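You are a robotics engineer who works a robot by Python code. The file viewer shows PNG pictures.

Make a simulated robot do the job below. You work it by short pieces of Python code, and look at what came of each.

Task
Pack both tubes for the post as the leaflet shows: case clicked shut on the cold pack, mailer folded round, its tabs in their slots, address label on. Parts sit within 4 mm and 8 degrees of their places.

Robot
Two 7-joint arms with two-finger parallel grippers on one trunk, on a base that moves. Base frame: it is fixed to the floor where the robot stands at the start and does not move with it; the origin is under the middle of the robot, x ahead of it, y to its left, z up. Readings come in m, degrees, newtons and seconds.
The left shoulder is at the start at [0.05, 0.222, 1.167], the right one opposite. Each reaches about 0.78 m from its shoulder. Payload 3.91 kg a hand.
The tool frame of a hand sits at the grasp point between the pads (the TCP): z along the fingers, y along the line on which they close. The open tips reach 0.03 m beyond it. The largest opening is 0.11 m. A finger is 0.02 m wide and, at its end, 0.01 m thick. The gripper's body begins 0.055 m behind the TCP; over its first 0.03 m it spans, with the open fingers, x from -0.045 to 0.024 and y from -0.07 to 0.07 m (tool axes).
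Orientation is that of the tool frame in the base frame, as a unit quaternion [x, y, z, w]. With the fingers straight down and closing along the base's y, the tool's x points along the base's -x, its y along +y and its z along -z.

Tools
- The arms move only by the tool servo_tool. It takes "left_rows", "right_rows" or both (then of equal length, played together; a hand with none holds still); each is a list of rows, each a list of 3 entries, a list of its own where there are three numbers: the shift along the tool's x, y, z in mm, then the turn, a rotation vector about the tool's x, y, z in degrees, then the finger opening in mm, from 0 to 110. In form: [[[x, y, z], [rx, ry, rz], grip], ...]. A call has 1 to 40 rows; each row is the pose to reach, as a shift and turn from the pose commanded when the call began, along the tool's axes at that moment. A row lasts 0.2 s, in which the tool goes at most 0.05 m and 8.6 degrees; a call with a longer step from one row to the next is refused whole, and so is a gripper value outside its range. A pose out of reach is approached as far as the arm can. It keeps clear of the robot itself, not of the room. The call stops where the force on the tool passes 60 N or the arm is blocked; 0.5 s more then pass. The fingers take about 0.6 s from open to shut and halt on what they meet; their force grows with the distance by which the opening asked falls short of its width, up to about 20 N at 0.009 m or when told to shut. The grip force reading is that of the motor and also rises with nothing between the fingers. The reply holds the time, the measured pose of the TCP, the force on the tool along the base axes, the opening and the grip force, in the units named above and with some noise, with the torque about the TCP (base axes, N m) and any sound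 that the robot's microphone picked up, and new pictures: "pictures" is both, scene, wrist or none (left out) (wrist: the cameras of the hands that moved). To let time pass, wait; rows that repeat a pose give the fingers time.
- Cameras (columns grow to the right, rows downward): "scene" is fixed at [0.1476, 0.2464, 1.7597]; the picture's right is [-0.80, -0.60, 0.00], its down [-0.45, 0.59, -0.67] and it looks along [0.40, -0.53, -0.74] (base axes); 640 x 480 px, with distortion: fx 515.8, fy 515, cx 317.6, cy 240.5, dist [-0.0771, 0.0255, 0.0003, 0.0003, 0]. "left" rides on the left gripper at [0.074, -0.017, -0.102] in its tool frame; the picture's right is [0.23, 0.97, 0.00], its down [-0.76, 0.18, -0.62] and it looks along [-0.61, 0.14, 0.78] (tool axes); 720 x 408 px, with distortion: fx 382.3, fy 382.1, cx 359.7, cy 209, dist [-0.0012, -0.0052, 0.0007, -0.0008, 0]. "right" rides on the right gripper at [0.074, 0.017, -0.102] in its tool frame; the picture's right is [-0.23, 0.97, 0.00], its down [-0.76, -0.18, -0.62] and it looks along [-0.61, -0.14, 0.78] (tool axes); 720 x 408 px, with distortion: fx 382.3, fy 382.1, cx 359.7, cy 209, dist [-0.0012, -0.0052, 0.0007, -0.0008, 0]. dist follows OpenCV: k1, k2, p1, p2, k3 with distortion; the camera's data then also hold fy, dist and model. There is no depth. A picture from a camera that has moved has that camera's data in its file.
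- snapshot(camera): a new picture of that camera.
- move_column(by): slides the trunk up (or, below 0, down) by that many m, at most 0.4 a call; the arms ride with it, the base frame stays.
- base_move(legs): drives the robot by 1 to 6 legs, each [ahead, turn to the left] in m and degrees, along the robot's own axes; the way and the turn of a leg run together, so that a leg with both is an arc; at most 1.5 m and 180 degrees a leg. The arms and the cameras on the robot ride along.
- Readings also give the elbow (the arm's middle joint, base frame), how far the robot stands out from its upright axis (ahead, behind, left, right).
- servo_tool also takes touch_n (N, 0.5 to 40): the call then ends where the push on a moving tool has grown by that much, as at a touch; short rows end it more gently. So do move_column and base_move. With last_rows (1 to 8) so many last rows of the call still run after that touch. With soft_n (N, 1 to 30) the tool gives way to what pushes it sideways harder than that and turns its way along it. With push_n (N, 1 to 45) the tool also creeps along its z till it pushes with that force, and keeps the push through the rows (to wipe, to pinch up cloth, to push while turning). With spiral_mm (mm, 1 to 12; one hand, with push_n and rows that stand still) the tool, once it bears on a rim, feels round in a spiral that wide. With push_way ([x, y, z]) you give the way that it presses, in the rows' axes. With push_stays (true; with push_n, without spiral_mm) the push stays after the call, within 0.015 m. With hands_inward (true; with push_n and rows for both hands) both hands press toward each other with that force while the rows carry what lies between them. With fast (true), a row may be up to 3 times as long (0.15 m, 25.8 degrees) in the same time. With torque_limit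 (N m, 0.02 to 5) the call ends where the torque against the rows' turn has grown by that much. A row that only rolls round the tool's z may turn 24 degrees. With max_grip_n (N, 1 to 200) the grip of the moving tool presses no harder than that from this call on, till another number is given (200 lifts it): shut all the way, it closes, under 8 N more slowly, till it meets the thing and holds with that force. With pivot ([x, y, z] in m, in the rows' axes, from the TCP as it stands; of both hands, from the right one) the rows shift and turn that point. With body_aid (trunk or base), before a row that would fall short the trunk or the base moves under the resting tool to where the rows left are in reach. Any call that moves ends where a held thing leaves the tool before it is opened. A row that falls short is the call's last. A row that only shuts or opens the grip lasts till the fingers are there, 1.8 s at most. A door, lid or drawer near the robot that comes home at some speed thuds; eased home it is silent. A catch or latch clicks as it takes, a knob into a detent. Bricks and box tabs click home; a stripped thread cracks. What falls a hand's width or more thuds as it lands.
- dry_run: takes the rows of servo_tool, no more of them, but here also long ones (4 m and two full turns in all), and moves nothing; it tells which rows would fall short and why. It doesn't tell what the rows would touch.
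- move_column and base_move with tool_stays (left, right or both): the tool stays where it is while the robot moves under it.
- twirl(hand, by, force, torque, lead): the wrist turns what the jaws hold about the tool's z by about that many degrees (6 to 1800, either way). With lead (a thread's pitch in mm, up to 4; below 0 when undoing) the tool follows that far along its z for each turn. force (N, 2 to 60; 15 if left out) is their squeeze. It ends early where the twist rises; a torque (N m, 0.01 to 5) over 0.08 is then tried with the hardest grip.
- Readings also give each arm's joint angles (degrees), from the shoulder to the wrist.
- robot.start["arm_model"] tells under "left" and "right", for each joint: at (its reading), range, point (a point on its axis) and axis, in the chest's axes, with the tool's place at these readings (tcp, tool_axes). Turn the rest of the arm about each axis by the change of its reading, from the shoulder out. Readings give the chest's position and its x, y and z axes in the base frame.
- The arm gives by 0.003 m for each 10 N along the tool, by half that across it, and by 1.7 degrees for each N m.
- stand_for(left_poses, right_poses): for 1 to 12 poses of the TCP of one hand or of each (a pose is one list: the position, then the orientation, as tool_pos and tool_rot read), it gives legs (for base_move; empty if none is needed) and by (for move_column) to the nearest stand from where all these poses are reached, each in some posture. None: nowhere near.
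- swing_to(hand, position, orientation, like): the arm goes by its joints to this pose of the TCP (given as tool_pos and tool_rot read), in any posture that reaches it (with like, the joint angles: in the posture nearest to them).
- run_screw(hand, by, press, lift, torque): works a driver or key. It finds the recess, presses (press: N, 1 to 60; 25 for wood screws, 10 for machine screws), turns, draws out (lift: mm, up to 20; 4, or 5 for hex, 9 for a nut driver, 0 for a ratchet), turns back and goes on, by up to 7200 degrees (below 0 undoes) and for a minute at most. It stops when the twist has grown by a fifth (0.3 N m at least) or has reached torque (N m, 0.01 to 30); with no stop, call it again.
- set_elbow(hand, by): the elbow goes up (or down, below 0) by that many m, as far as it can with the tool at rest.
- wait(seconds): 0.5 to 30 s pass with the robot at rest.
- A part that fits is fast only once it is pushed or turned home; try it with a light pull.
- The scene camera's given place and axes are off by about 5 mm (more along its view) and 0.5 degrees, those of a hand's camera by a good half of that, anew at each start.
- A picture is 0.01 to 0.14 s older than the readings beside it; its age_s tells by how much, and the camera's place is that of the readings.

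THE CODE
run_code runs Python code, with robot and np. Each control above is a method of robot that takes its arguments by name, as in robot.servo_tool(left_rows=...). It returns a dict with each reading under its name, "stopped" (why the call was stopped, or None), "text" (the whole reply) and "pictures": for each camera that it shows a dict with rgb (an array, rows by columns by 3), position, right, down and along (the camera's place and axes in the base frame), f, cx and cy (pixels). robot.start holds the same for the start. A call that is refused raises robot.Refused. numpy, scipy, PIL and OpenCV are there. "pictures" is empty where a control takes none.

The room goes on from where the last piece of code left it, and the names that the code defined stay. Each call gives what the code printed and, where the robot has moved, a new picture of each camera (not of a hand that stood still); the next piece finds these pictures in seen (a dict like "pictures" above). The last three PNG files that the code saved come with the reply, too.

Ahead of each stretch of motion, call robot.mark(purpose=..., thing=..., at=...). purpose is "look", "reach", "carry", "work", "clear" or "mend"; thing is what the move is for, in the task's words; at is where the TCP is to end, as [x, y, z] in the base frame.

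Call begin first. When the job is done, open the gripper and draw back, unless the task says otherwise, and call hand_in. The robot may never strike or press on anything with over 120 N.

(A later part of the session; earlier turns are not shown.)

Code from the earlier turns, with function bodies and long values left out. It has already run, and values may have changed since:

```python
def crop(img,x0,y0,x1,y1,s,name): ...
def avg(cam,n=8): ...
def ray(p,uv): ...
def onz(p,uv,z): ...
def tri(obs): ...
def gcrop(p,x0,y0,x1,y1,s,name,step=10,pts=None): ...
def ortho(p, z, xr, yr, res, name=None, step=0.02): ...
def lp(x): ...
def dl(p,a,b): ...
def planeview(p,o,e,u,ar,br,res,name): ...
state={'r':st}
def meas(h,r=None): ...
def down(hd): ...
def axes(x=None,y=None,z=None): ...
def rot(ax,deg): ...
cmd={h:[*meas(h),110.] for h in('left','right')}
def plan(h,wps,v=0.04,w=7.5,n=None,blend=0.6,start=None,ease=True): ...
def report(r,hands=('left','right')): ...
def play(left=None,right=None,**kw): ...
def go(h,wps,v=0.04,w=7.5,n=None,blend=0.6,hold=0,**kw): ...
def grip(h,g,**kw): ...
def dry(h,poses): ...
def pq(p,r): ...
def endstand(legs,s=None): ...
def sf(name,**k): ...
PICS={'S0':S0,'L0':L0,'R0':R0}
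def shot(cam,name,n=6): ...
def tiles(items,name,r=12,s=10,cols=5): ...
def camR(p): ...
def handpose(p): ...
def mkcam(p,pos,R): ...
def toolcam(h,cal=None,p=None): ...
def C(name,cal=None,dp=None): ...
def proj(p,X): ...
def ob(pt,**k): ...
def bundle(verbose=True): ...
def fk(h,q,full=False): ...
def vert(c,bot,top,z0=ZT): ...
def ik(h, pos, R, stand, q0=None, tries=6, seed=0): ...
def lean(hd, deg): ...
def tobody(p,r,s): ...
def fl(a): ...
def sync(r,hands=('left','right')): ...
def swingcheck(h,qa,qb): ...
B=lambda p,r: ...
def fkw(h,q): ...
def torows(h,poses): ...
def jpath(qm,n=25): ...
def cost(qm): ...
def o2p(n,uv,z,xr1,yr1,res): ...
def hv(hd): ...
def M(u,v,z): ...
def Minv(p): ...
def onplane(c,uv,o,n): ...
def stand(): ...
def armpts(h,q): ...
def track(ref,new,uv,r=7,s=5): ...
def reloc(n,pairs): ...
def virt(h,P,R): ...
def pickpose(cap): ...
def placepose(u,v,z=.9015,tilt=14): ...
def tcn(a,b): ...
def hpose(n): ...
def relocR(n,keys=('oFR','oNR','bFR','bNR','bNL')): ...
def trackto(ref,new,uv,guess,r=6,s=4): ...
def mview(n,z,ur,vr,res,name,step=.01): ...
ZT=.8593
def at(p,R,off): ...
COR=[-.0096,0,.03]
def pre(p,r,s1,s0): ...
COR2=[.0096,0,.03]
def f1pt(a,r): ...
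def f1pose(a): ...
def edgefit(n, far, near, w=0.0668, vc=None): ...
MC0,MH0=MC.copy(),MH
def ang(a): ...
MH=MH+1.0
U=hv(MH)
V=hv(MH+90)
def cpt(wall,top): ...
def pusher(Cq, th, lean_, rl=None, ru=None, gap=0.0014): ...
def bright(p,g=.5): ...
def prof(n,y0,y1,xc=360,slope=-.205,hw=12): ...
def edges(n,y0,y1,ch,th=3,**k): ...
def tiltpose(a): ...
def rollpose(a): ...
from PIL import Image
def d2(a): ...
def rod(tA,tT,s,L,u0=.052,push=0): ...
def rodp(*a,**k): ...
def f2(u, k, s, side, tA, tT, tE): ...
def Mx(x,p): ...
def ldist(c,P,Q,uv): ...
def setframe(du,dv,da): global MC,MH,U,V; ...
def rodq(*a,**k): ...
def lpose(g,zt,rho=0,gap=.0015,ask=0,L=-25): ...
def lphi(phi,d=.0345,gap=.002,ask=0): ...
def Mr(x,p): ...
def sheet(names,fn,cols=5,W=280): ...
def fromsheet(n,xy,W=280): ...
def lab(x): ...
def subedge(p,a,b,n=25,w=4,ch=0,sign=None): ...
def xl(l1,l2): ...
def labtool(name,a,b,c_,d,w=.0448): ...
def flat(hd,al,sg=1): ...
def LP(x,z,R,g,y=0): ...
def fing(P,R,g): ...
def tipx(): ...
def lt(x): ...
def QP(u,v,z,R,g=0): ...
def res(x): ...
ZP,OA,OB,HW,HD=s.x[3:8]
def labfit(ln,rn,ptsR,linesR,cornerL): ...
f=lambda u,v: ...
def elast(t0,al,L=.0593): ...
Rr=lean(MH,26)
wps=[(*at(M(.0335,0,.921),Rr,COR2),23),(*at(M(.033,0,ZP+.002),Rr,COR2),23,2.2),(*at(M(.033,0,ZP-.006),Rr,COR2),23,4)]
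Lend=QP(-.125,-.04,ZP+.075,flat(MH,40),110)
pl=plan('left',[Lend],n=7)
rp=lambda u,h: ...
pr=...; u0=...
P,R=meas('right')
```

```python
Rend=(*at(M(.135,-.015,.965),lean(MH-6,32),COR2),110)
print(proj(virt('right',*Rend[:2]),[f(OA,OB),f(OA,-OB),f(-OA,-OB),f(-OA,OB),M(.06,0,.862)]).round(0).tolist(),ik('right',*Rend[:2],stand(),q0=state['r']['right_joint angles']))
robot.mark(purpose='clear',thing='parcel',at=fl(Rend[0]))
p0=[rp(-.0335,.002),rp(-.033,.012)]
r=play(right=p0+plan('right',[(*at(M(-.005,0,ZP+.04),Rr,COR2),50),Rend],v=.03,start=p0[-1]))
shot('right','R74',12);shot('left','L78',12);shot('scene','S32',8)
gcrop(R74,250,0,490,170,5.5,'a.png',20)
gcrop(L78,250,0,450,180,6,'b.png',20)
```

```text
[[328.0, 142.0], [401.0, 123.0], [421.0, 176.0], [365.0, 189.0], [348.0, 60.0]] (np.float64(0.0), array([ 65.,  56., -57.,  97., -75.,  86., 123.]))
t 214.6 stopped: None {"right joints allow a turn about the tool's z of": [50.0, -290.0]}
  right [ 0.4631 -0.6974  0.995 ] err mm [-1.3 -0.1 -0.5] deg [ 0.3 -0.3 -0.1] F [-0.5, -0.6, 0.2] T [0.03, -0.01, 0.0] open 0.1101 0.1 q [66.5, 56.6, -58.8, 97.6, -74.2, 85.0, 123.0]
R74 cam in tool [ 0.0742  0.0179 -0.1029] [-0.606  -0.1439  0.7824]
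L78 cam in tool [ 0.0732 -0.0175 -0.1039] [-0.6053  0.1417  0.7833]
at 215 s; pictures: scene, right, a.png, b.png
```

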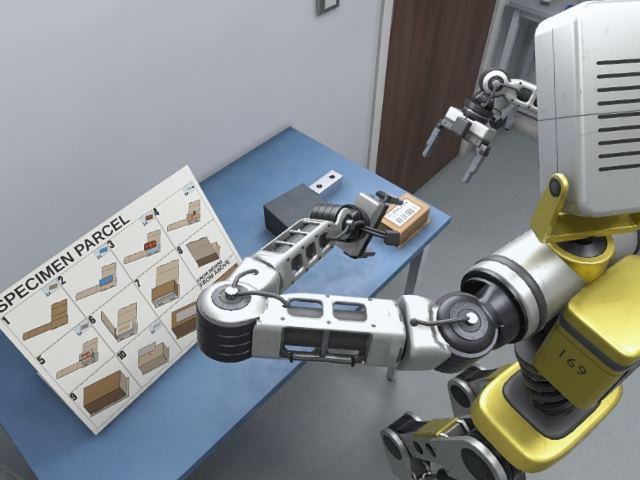

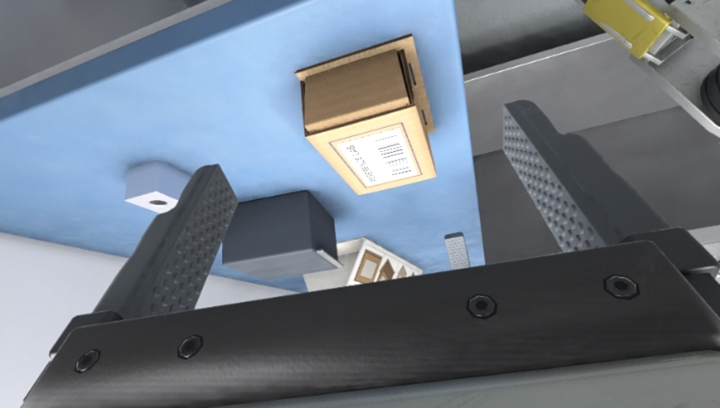

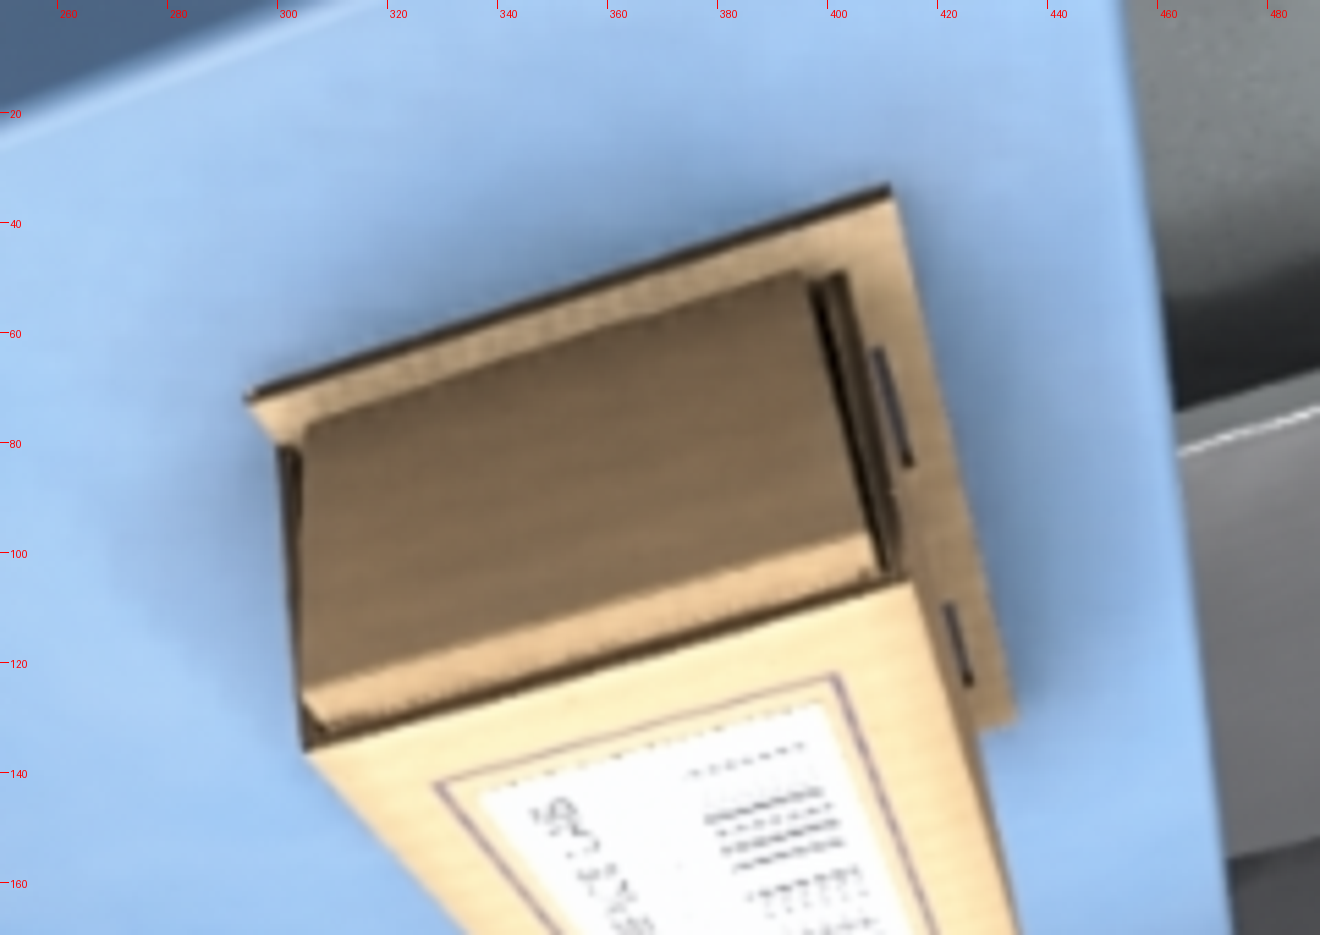

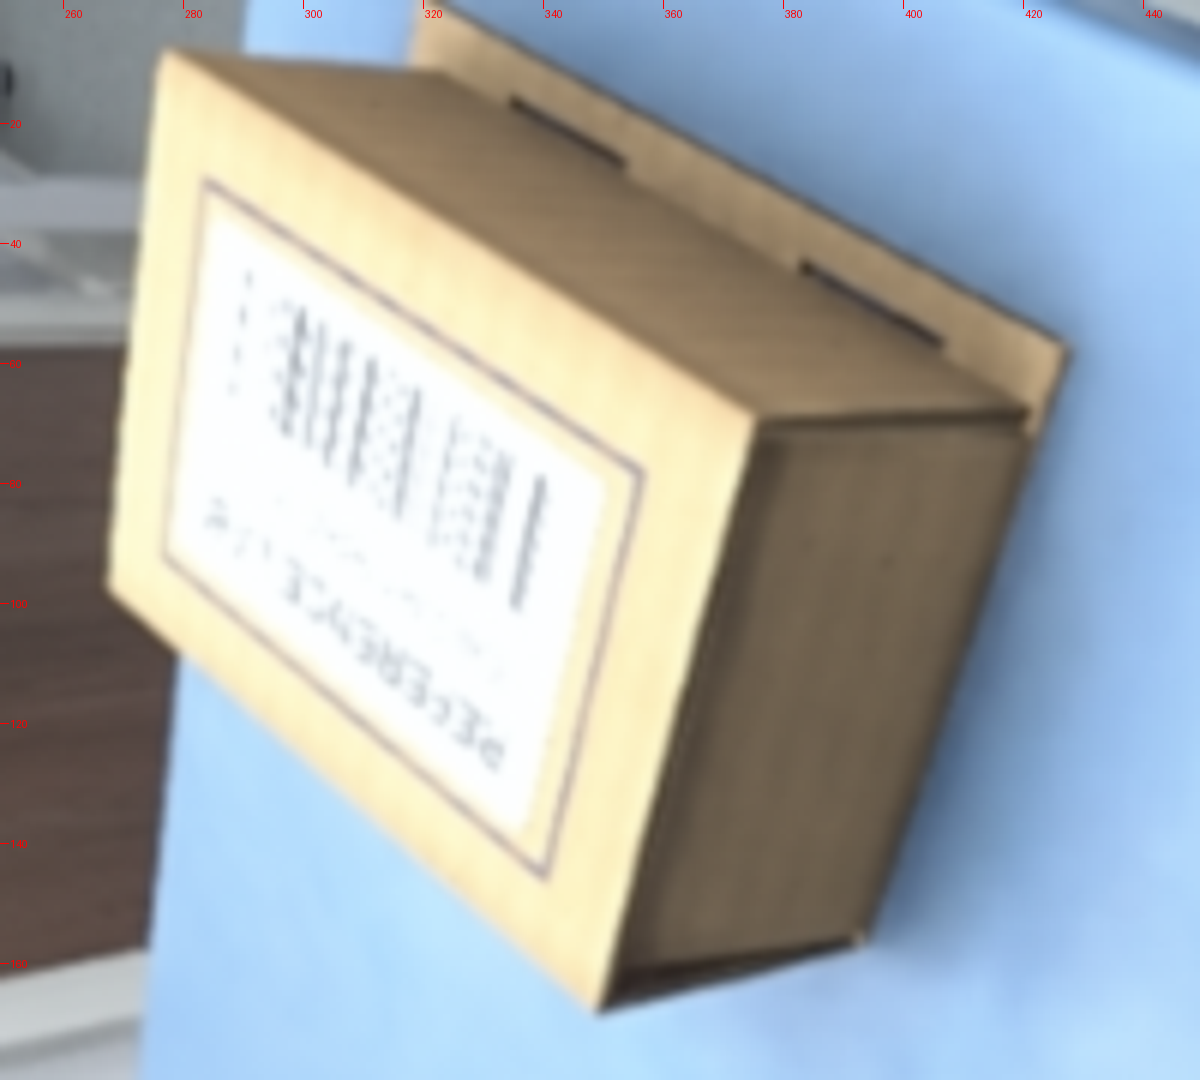

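```python
F1={'tf':[('R74',(304.5,124.5)),('R59',(294,143.5)),('R68',(278,113)),('R71',(234,87))],
    'tn':[('R74',(407,96)),('R59',(384,113)),('R68',(433,74)),('R71',(438,40))],
    'bf':[('R74',(305,77)),('R59',(289,82)),('R68',(279,44)),('R71',(248,17))],
    'bn':[('R74',(395,48.5)),('R59',(372,46.5)),('R68',(412,2))],
    '2f':[('R74',(305,136.5)),('R59',(297,151)),('R68',(277,131)),('R71',(235,113))],
    '2n':[('R74',(415.5,105.5)),('R59',(393.5,123)),('R68',(441.5,92)),('R71',(451,65))],
    'Bf':[('R74',(294.5,73)),('R59',(278,82)),('R68',(264,36)),('R71',(229,7))],
    'Bn':[('R74',(411.5,35.5)),('R59',(385,33.5))],
    'w2':[('R74',(403.5,49)),('R59',(381.5,46.5))]}
tiles([(PICS[n],uv) for v in F1.values() for n,uv in v],'a.png',r=8,s=9,cols=8)
for k,v in F1.items():
    X,e=tri([(C(n),uv) for n,uv in v]);print(k,Minv(X),np.abs(e).max())
for n in['R74','R59','R68','R71']:
    g=lambda k:dict(F1[k]).get(n)
    print(n,'top1',edgefit(n,g('tf'),g('tn'),.0665),'top2',edgefit(n,g('2f'),g('2n'),.0725))
gcrop(R71,210,0,480,140,4.8,'b.png',20)
mview('L78',ZP,(-.07,.07),(-.05,.05),.00012,'c.png')
```

```text
tf [0.0635 0.032  0.9037] 2.1
tn [ 0.0625 -0.0347  0.9031] 2.0
bf [0.0577 0.0314 0.8628] 1.8
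bn [ 0.0579 -0.0322  0.863 ] 1.5
2f [0.0564 0.0358 0.9076] 2.9
2n [ 0.0577 -0.0374  0.9088] 3.2
Bf [0.0632 0.0363 0.862 ] 1.7
Bn [ 0.0638 -0.0444  0.8625] 0.6
w2 [ 0.0571 -0.0378  0.8651] 0.9
R74 top1 (array([ 0.0637, -0.0011,  0.9043]), np.float64(0.2)) top2 (array([ 0.0587, -0.0017,  0.9093]), np.float64(0.4))
R59 top1 (array([ 0.0644, -0.0029,  0.904 ]), np.float64(0.6)) top2 (array([ 0.0561, -0.0005,  0.9082]), np.float64(0.8))
R68 top1 (array([ 0.0642, -0.0007,  0.9038]), np.float64(0.3)) top2 (array([0.0579, 0.0002, 0.9086]), np.float64(0.6))
R71 top1 (array([ 0.0637, -0.0018,  0.9035]), np.float64(0.4)) top2 (array([ 0.0571, -0.0019,  0.9081]), np.float64(0.2))
at 215 s; pictures: a.png, b.png, c.png
```

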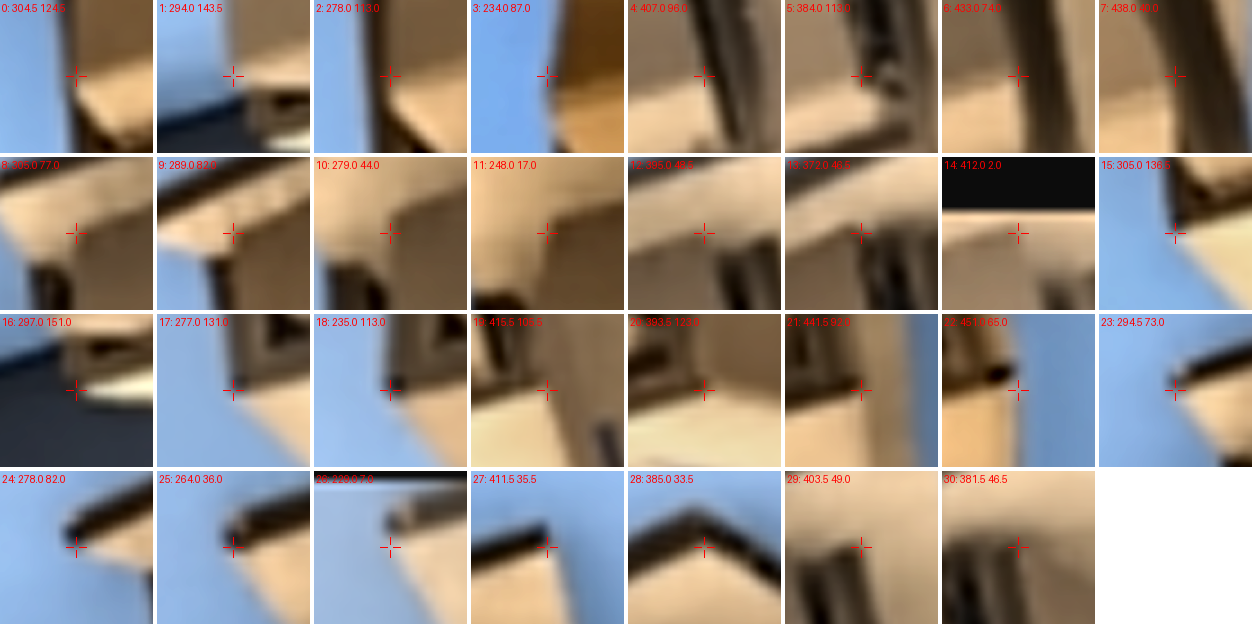

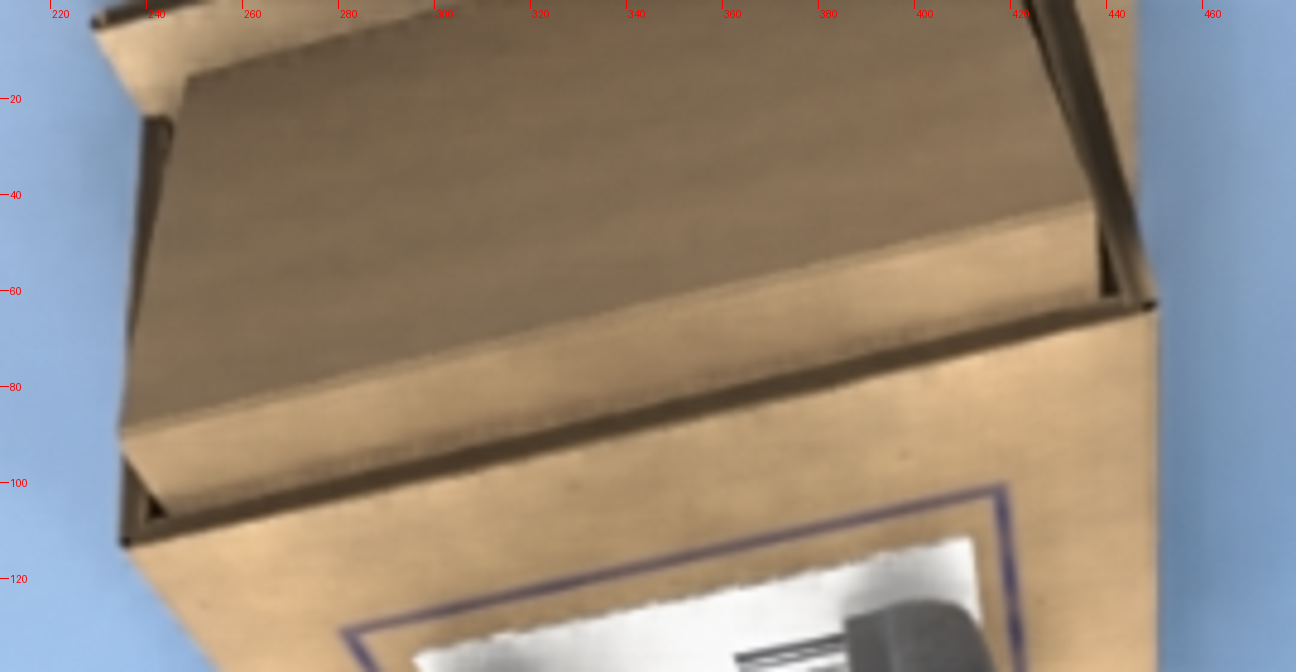

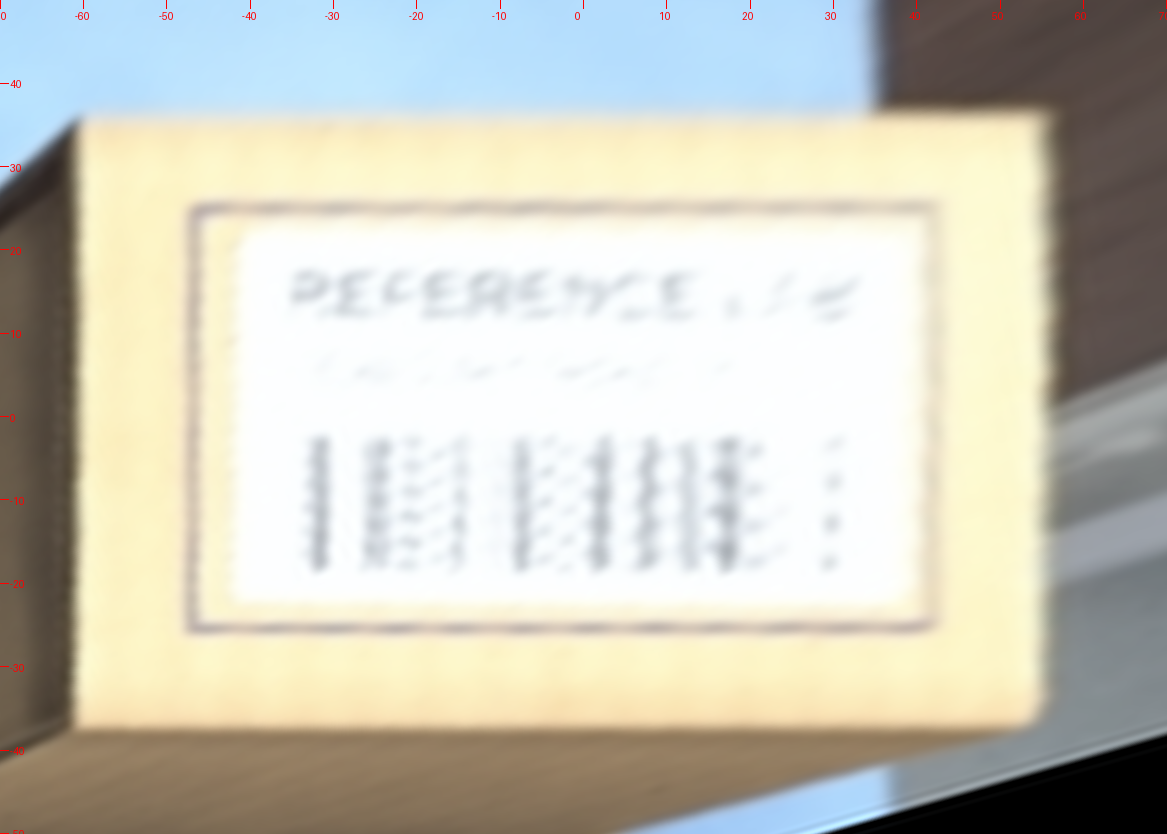

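```python
def br(p,g=2.2): return (255*(p['rgb']/255.)**(1/g)).astype(np.uint8)
gcrop(br(L78),335,130,415,180,14,'a.png',10)
gcrop(br(L74),405,195,505,270,11,'b.png',10)
gcrop(br(L58),165,160,305,250,8,'c.png',10)
for n,uvs in[('L78',[(351.5,162),(391,155.5),(349,168.5),(393,157.5)]),('L57',[(191,191),(204,226)])]:
    print(n,[Minv(onplane(C(n),uv,M(0,.0333 if i<2 else .0365,0),V))[0] for i,uv in enumerate(uvs)])
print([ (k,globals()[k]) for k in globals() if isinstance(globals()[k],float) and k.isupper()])
```

```text
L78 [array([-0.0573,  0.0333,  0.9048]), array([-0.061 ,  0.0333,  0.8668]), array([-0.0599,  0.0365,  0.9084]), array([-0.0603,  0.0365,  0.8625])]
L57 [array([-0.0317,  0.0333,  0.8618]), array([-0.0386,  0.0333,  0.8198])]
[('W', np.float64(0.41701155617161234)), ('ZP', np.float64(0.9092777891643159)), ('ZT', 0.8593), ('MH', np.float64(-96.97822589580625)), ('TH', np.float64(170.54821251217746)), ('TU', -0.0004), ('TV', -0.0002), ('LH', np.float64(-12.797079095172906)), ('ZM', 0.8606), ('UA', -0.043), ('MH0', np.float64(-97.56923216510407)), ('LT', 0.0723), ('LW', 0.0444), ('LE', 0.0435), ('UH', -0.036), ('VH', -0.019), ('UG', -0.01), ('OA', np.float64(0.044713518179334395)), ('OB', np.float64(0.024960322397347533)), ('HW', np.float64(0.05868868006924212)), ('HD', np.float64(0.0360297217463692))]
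at 215 s; pictures: a.png, b.png, c.png
```

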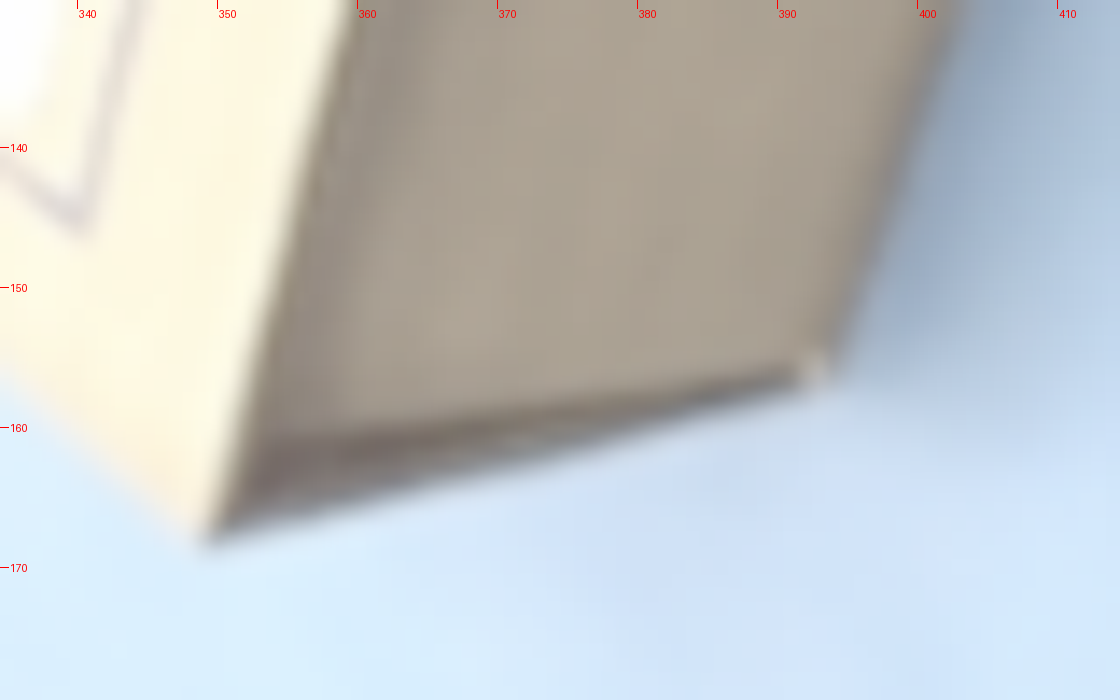

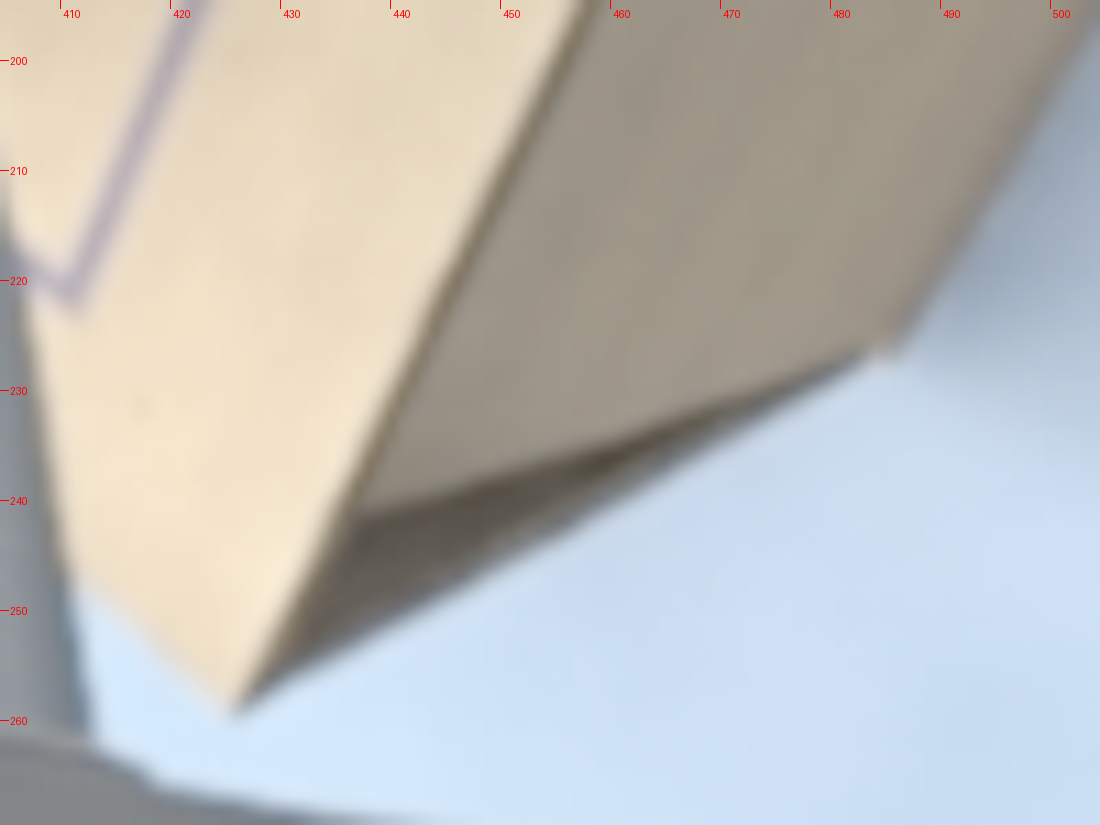

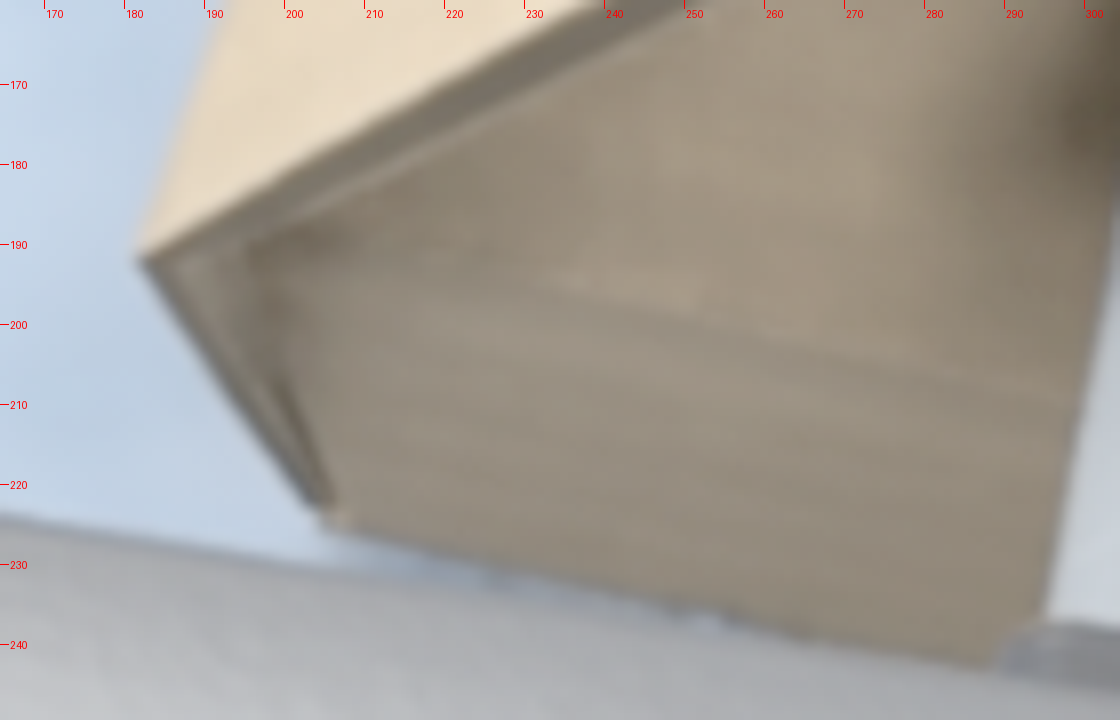

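```python
for n,uvs in[('L78',[(354,160.7),(391,155.2),(349,168.5),(392,157.7)]),('L74',[(437,241.5),(482,226.3),(425.5,259.3),(483,228)])]:
    p=[Minv(onplane(C(n),uv,M(0,v,0),V))[0] for v,uv in zip((.0325,.0325,.036,.037),uvs)];print(n,p)
    print(' wall1 lean',np.degrees(np.arctan2(p[0][0]-p[1][0],p[0][2]-p[1][2])),' wall2 edge lean',np.degrees(np.arctan2(p[2][0]-p[3][0],p[2][2]-p[3][2])))
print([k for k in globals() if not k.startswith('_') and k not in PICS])
I=Image.new('RGB',(1440,816))
for i,n in enumerate(['L32','L35','L38','L41']):I.paste(Image.fromarray(PICS[n]['rgb']),((i%2)*720,(i//2)*408))
I.save('a.png')
I=Image.new('RGB',(1440,816))
for i,n in enumerate(['R31','R36','R40','R43']):I.paste(Image.fromarray(PICS[n]['rgb']),((i%2)*720,(i//2)*408))
I.save('b.png')
gcrop(br(R53,1.5),480,20,620,170,7,'c.png',10)
```

```text
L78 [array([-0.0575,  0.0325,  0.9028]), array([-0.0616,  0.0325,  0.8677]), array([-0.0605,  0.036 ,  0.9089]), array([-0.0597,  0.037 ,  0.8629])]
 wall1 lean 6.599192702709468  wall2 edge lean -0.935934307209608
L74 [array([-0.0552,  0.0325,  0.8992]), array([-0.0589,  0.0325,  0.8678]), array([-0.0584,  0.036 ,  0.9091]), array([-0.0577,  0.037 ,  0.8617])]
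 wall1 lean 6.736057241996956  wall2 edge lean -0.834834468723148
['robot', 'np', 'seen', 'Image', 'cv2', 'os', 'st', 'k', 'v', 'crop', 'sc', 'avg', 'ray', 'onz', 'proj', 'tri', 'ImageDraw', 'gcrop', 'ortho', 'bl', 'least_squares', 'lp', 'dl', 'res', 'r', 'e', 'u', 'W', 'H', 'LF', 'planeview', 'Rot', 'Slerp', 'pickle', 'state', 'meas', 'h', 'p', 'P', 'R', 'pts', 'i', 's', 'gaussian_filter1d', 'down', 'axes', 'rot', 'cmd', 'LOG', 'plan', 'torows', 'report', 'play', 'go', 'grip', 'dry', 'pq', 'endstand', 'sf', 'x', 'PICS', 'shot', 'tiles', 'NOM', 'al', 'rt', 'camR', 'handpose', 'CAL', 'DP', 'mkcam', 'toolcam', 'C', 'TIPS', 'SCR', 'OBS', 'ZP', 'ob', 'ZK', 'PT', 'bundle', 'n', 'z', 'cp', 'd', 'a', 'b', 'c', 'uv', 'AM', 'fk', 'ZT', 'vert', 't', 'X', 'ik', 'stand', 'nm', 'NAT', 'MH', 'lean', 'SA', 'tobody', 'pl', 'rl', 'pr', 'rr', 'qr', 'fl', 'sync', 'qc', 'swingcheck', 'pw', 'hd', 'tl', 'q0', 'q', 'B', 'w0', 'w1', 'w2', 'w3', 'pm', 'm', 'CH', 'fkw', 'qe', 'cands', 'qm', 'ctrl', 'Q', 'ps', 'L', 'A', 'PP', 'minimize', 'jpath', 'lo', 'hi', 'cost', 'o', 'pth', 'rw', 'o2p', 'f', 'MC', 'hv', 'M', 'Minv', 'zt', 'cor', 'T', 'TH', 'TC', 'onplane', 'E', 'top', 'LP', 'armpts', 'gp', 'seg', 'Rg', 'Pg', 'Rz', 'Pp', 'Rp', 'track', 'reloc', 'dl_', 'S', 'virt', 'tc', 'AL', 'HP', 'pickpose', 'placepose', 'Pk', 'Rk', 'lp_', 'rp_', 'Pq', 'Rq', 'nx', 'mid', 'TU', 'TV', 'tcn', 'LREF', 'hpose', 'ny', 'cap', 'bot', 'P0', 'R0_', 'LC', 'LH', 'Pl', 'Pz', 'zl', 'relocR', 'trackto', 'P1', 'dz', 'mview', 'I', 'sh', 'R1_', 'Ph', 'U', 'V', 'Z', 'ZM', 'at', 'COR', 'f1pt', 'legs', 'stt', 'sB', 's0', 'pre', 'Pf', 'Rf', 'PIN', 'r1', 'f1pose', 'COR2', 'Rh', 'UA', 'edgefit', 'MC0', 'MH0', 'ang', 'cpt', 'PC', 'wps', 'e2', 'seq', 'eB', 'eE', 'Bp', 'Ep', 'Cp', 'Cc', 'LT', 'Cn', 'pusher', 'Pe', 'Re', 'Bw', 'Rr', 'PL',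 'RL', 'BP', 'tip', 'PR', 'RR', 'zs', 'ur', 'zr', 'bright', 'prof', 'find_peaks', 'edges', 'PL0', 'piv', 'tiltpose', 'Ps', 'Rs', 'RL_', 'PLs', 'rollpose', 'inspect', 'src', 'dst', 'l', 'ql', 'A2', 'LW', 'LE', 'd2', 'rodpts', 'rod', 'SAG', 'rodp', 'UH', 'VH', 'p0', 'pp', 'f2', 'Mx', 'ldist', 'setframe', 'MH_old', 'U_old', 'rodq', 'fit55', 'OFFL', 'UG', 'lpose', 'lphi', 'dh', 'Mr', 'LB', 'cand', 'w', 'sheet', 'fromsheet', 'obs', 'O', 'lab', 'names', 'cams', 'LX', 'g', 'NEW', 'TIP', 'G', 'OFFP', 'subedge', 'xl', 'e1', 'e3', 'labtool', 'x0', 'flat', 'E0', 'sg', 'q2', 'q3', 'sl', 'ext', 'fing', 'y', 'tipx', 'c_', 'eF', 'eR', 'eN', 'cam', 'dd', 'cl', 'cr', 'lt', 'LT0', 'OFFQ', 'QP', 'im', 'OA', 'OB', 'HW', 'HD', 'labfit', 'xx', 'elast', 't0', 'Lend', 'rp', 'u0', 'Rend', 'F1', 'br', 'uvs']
at 215 s; pictures: a.png, b.png, c.png
```

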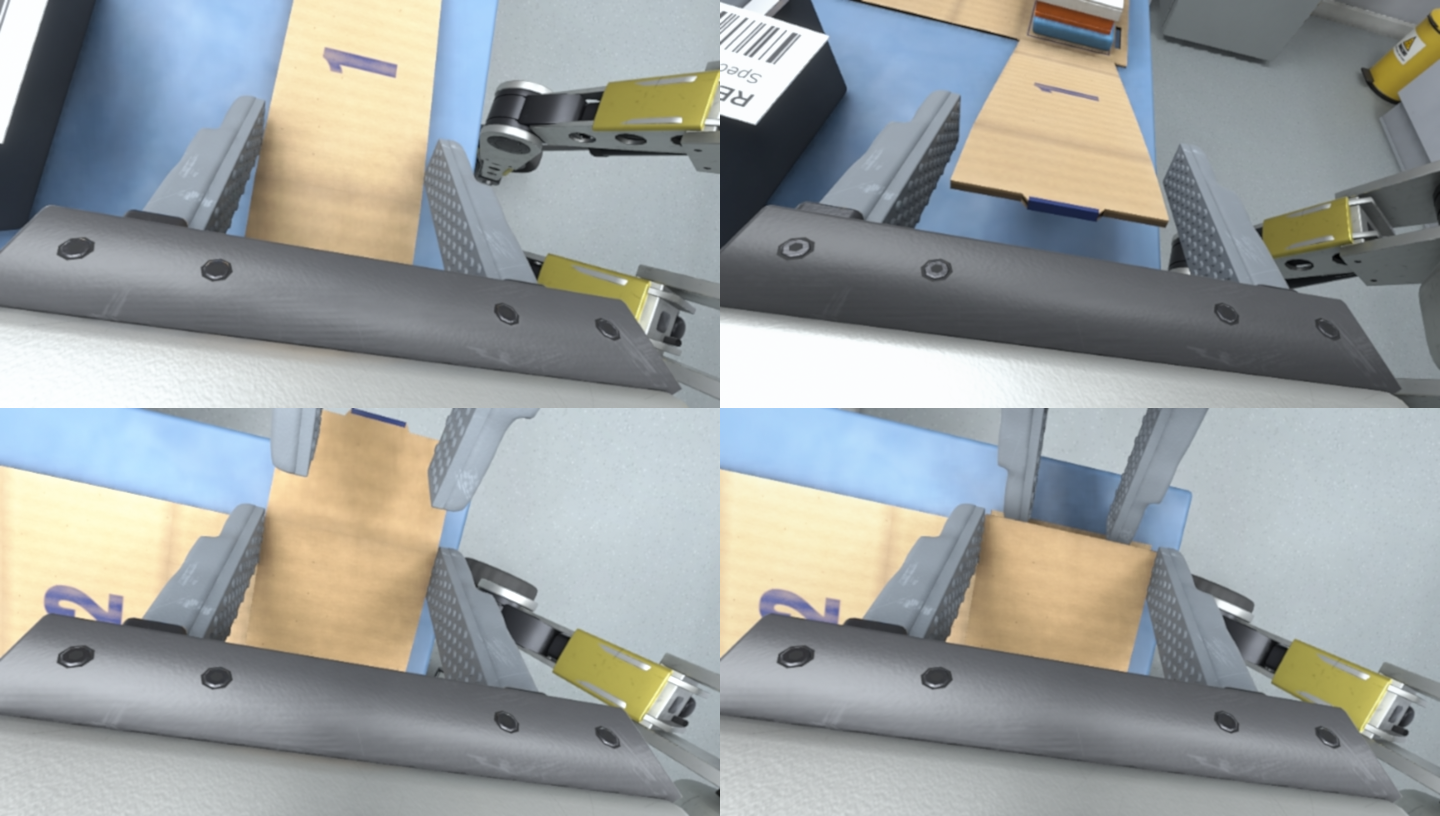

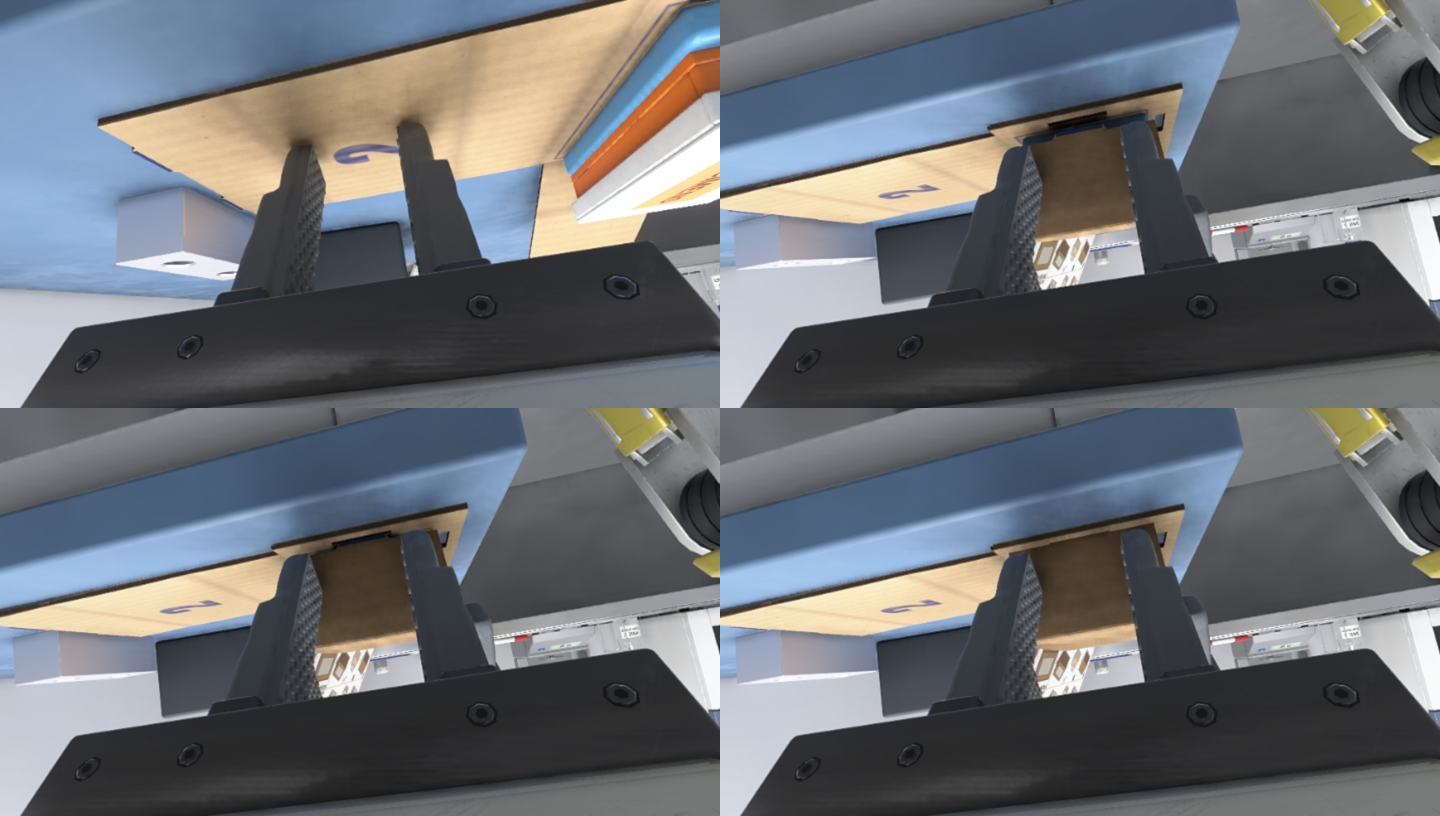

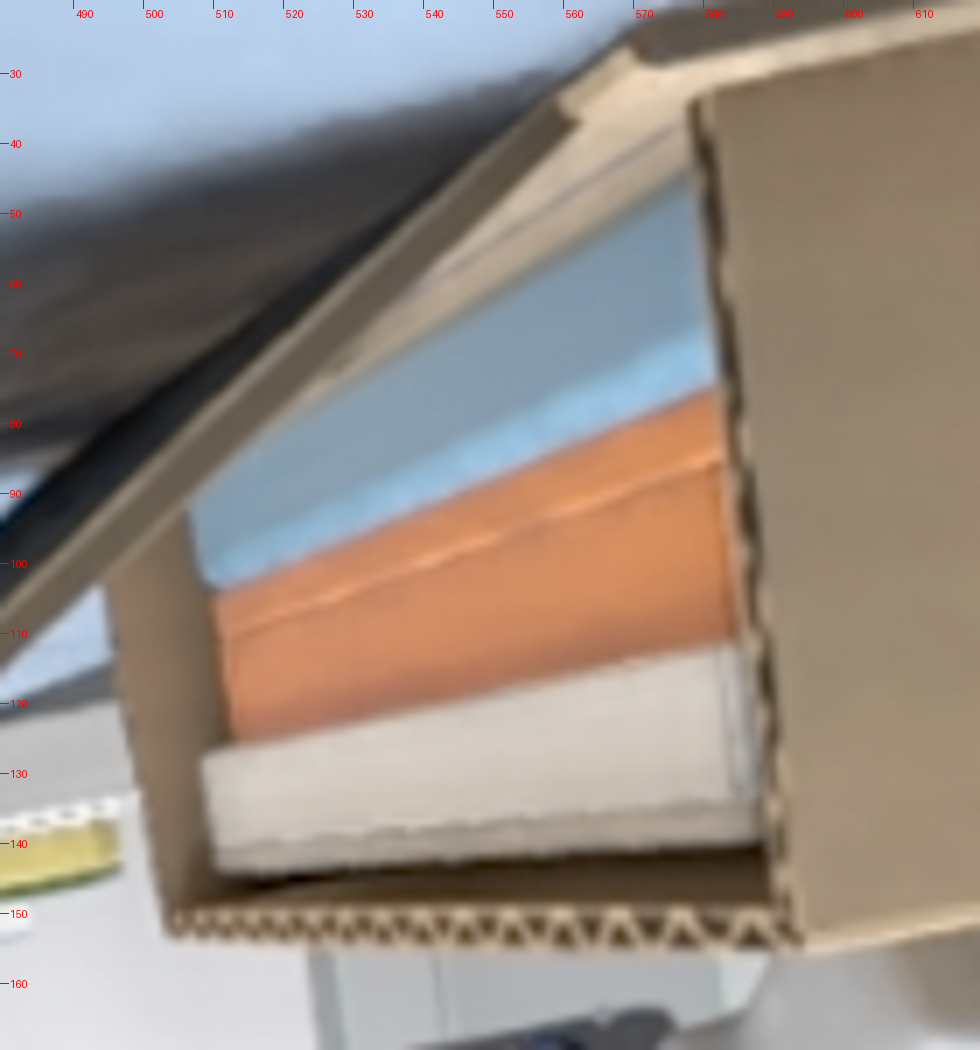

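```python
I=Image.new('RGB',(1440,816))
for i,n in enumerate(['L29','L30','L28','R29']):I.paste(Image.fromarray(PICS[n]['rgb']),((i%2)*720,(i//2)*408))
I.save('a.png')
o=np.array([MC0[0],MC0[1],.898])
for n,fn in(('L29','b.png'),('L30','c.png')): planeview(C(n),o,hv(MH0),hv(MH0+90),(-.07,.07),(-.05,.05),.0002,fn)
q=state['r']['right_joint angles'];P,R=at(M(.058,0,.893),lean(MH,58),COR);print(ik('right',P,R,stand(),q0=q),Minv(virt('right',P,R)['position']),proj(virt('right',P,R),[M(.058,0,.862),M(.058,.033,.9035),M(.058,-.033,.9035)]).round(0))
print(ik('left',*QP(-.044,0,ZP+.0075,flat(MH,45))[:2],stand(),q0=state['r']['left_joint angles']))
print('table right edge',[Minv(onz(C('R74'),uv,ZT))[0] for uv in[(200,42),(310,2)]])
```

```text
(np.float64(0.0), array([ 52.,  47., -62.,  81., -56.,  73.,  95.])) [ 0.2149 -0.0176  0.8905] [[349. 101.]
 [293. 215.]
 [449. 187.]]
(np.float64(0.0), array([  96.,   36., -115.,  110.,  -84.,   24., -101.]))
table right edge [array([0.1085, 0.0762, 0.8593]), array([0.1085, 0.0048, 0.8593])]
at 215 s; pictures: a.png, b.png, c.png
```

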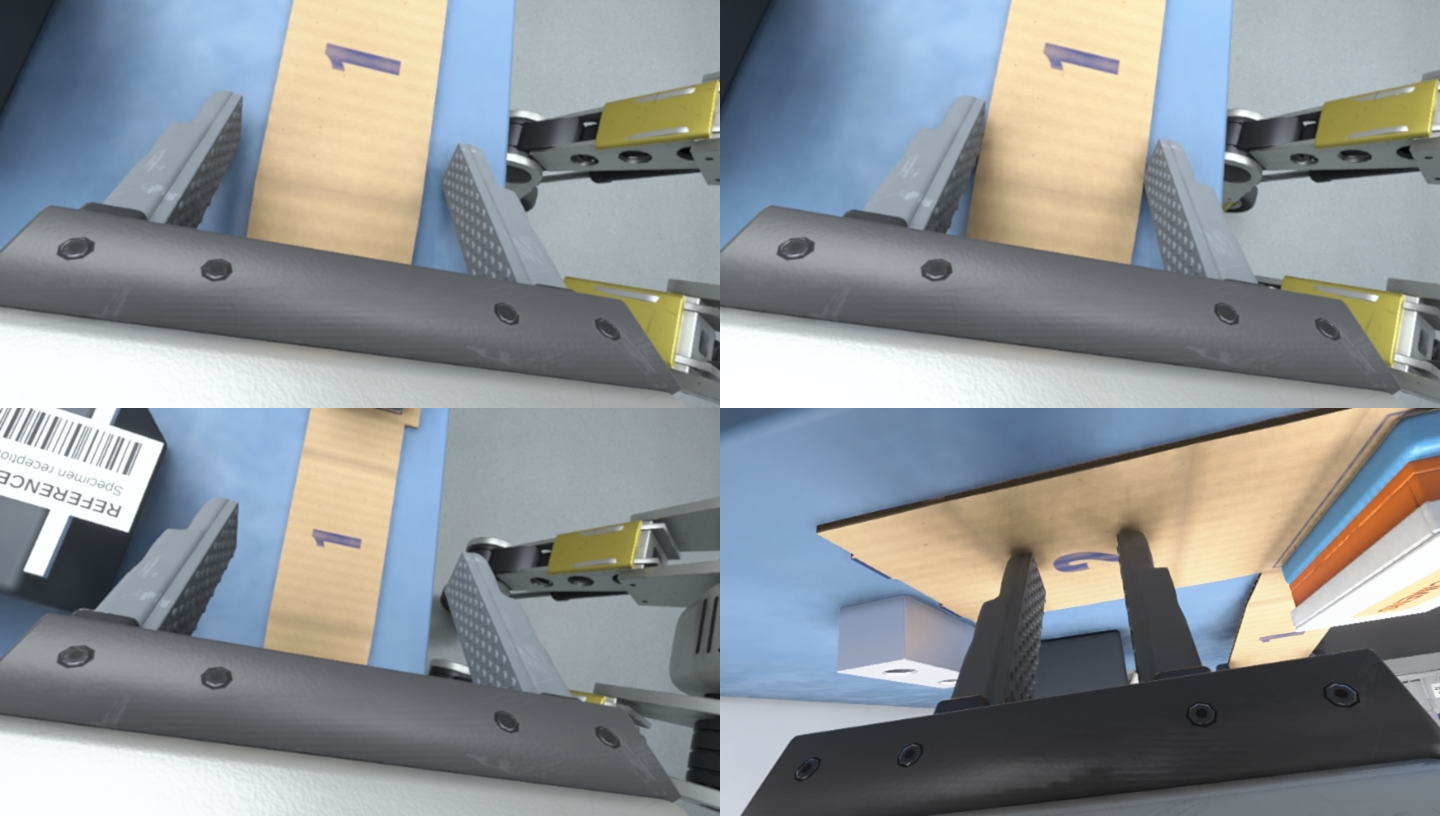

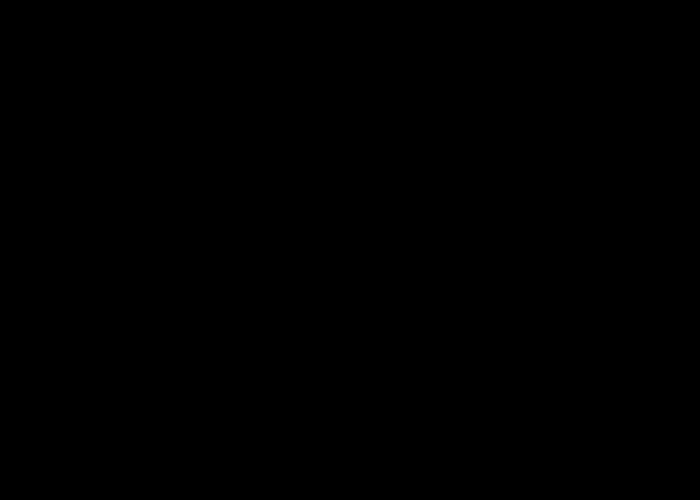

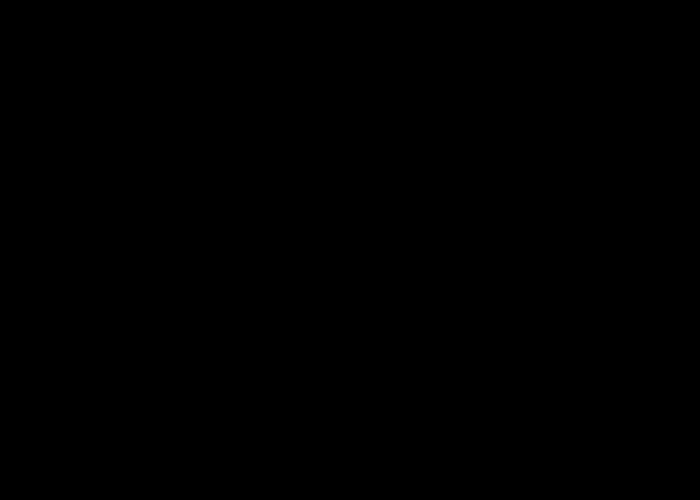

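```python
I=Image.new('RGB',(1440,816))
for i,n in enumerate(['L27','R24','R25','L36']):I.paste(Image.fromarray(PICS[n]['rgb']),((i%2)*720,(i//2)*408))
I.save('a.png')
P,R=handpose(L27);o=np.array([P[0],P[1],.898]);print(o)
planeview(C('L27'),o,hv(MH0),hv(MH0+90),(-.08,.08),(-.05,.05),.0002,'b.png')
gcrop(R44,470,60,720,260,4.5,'c.png',20)
```

```text
[ 0.4905 -0.5518  0.898 ]
at 215 s; pictures: a.png, b.png, c.png
```

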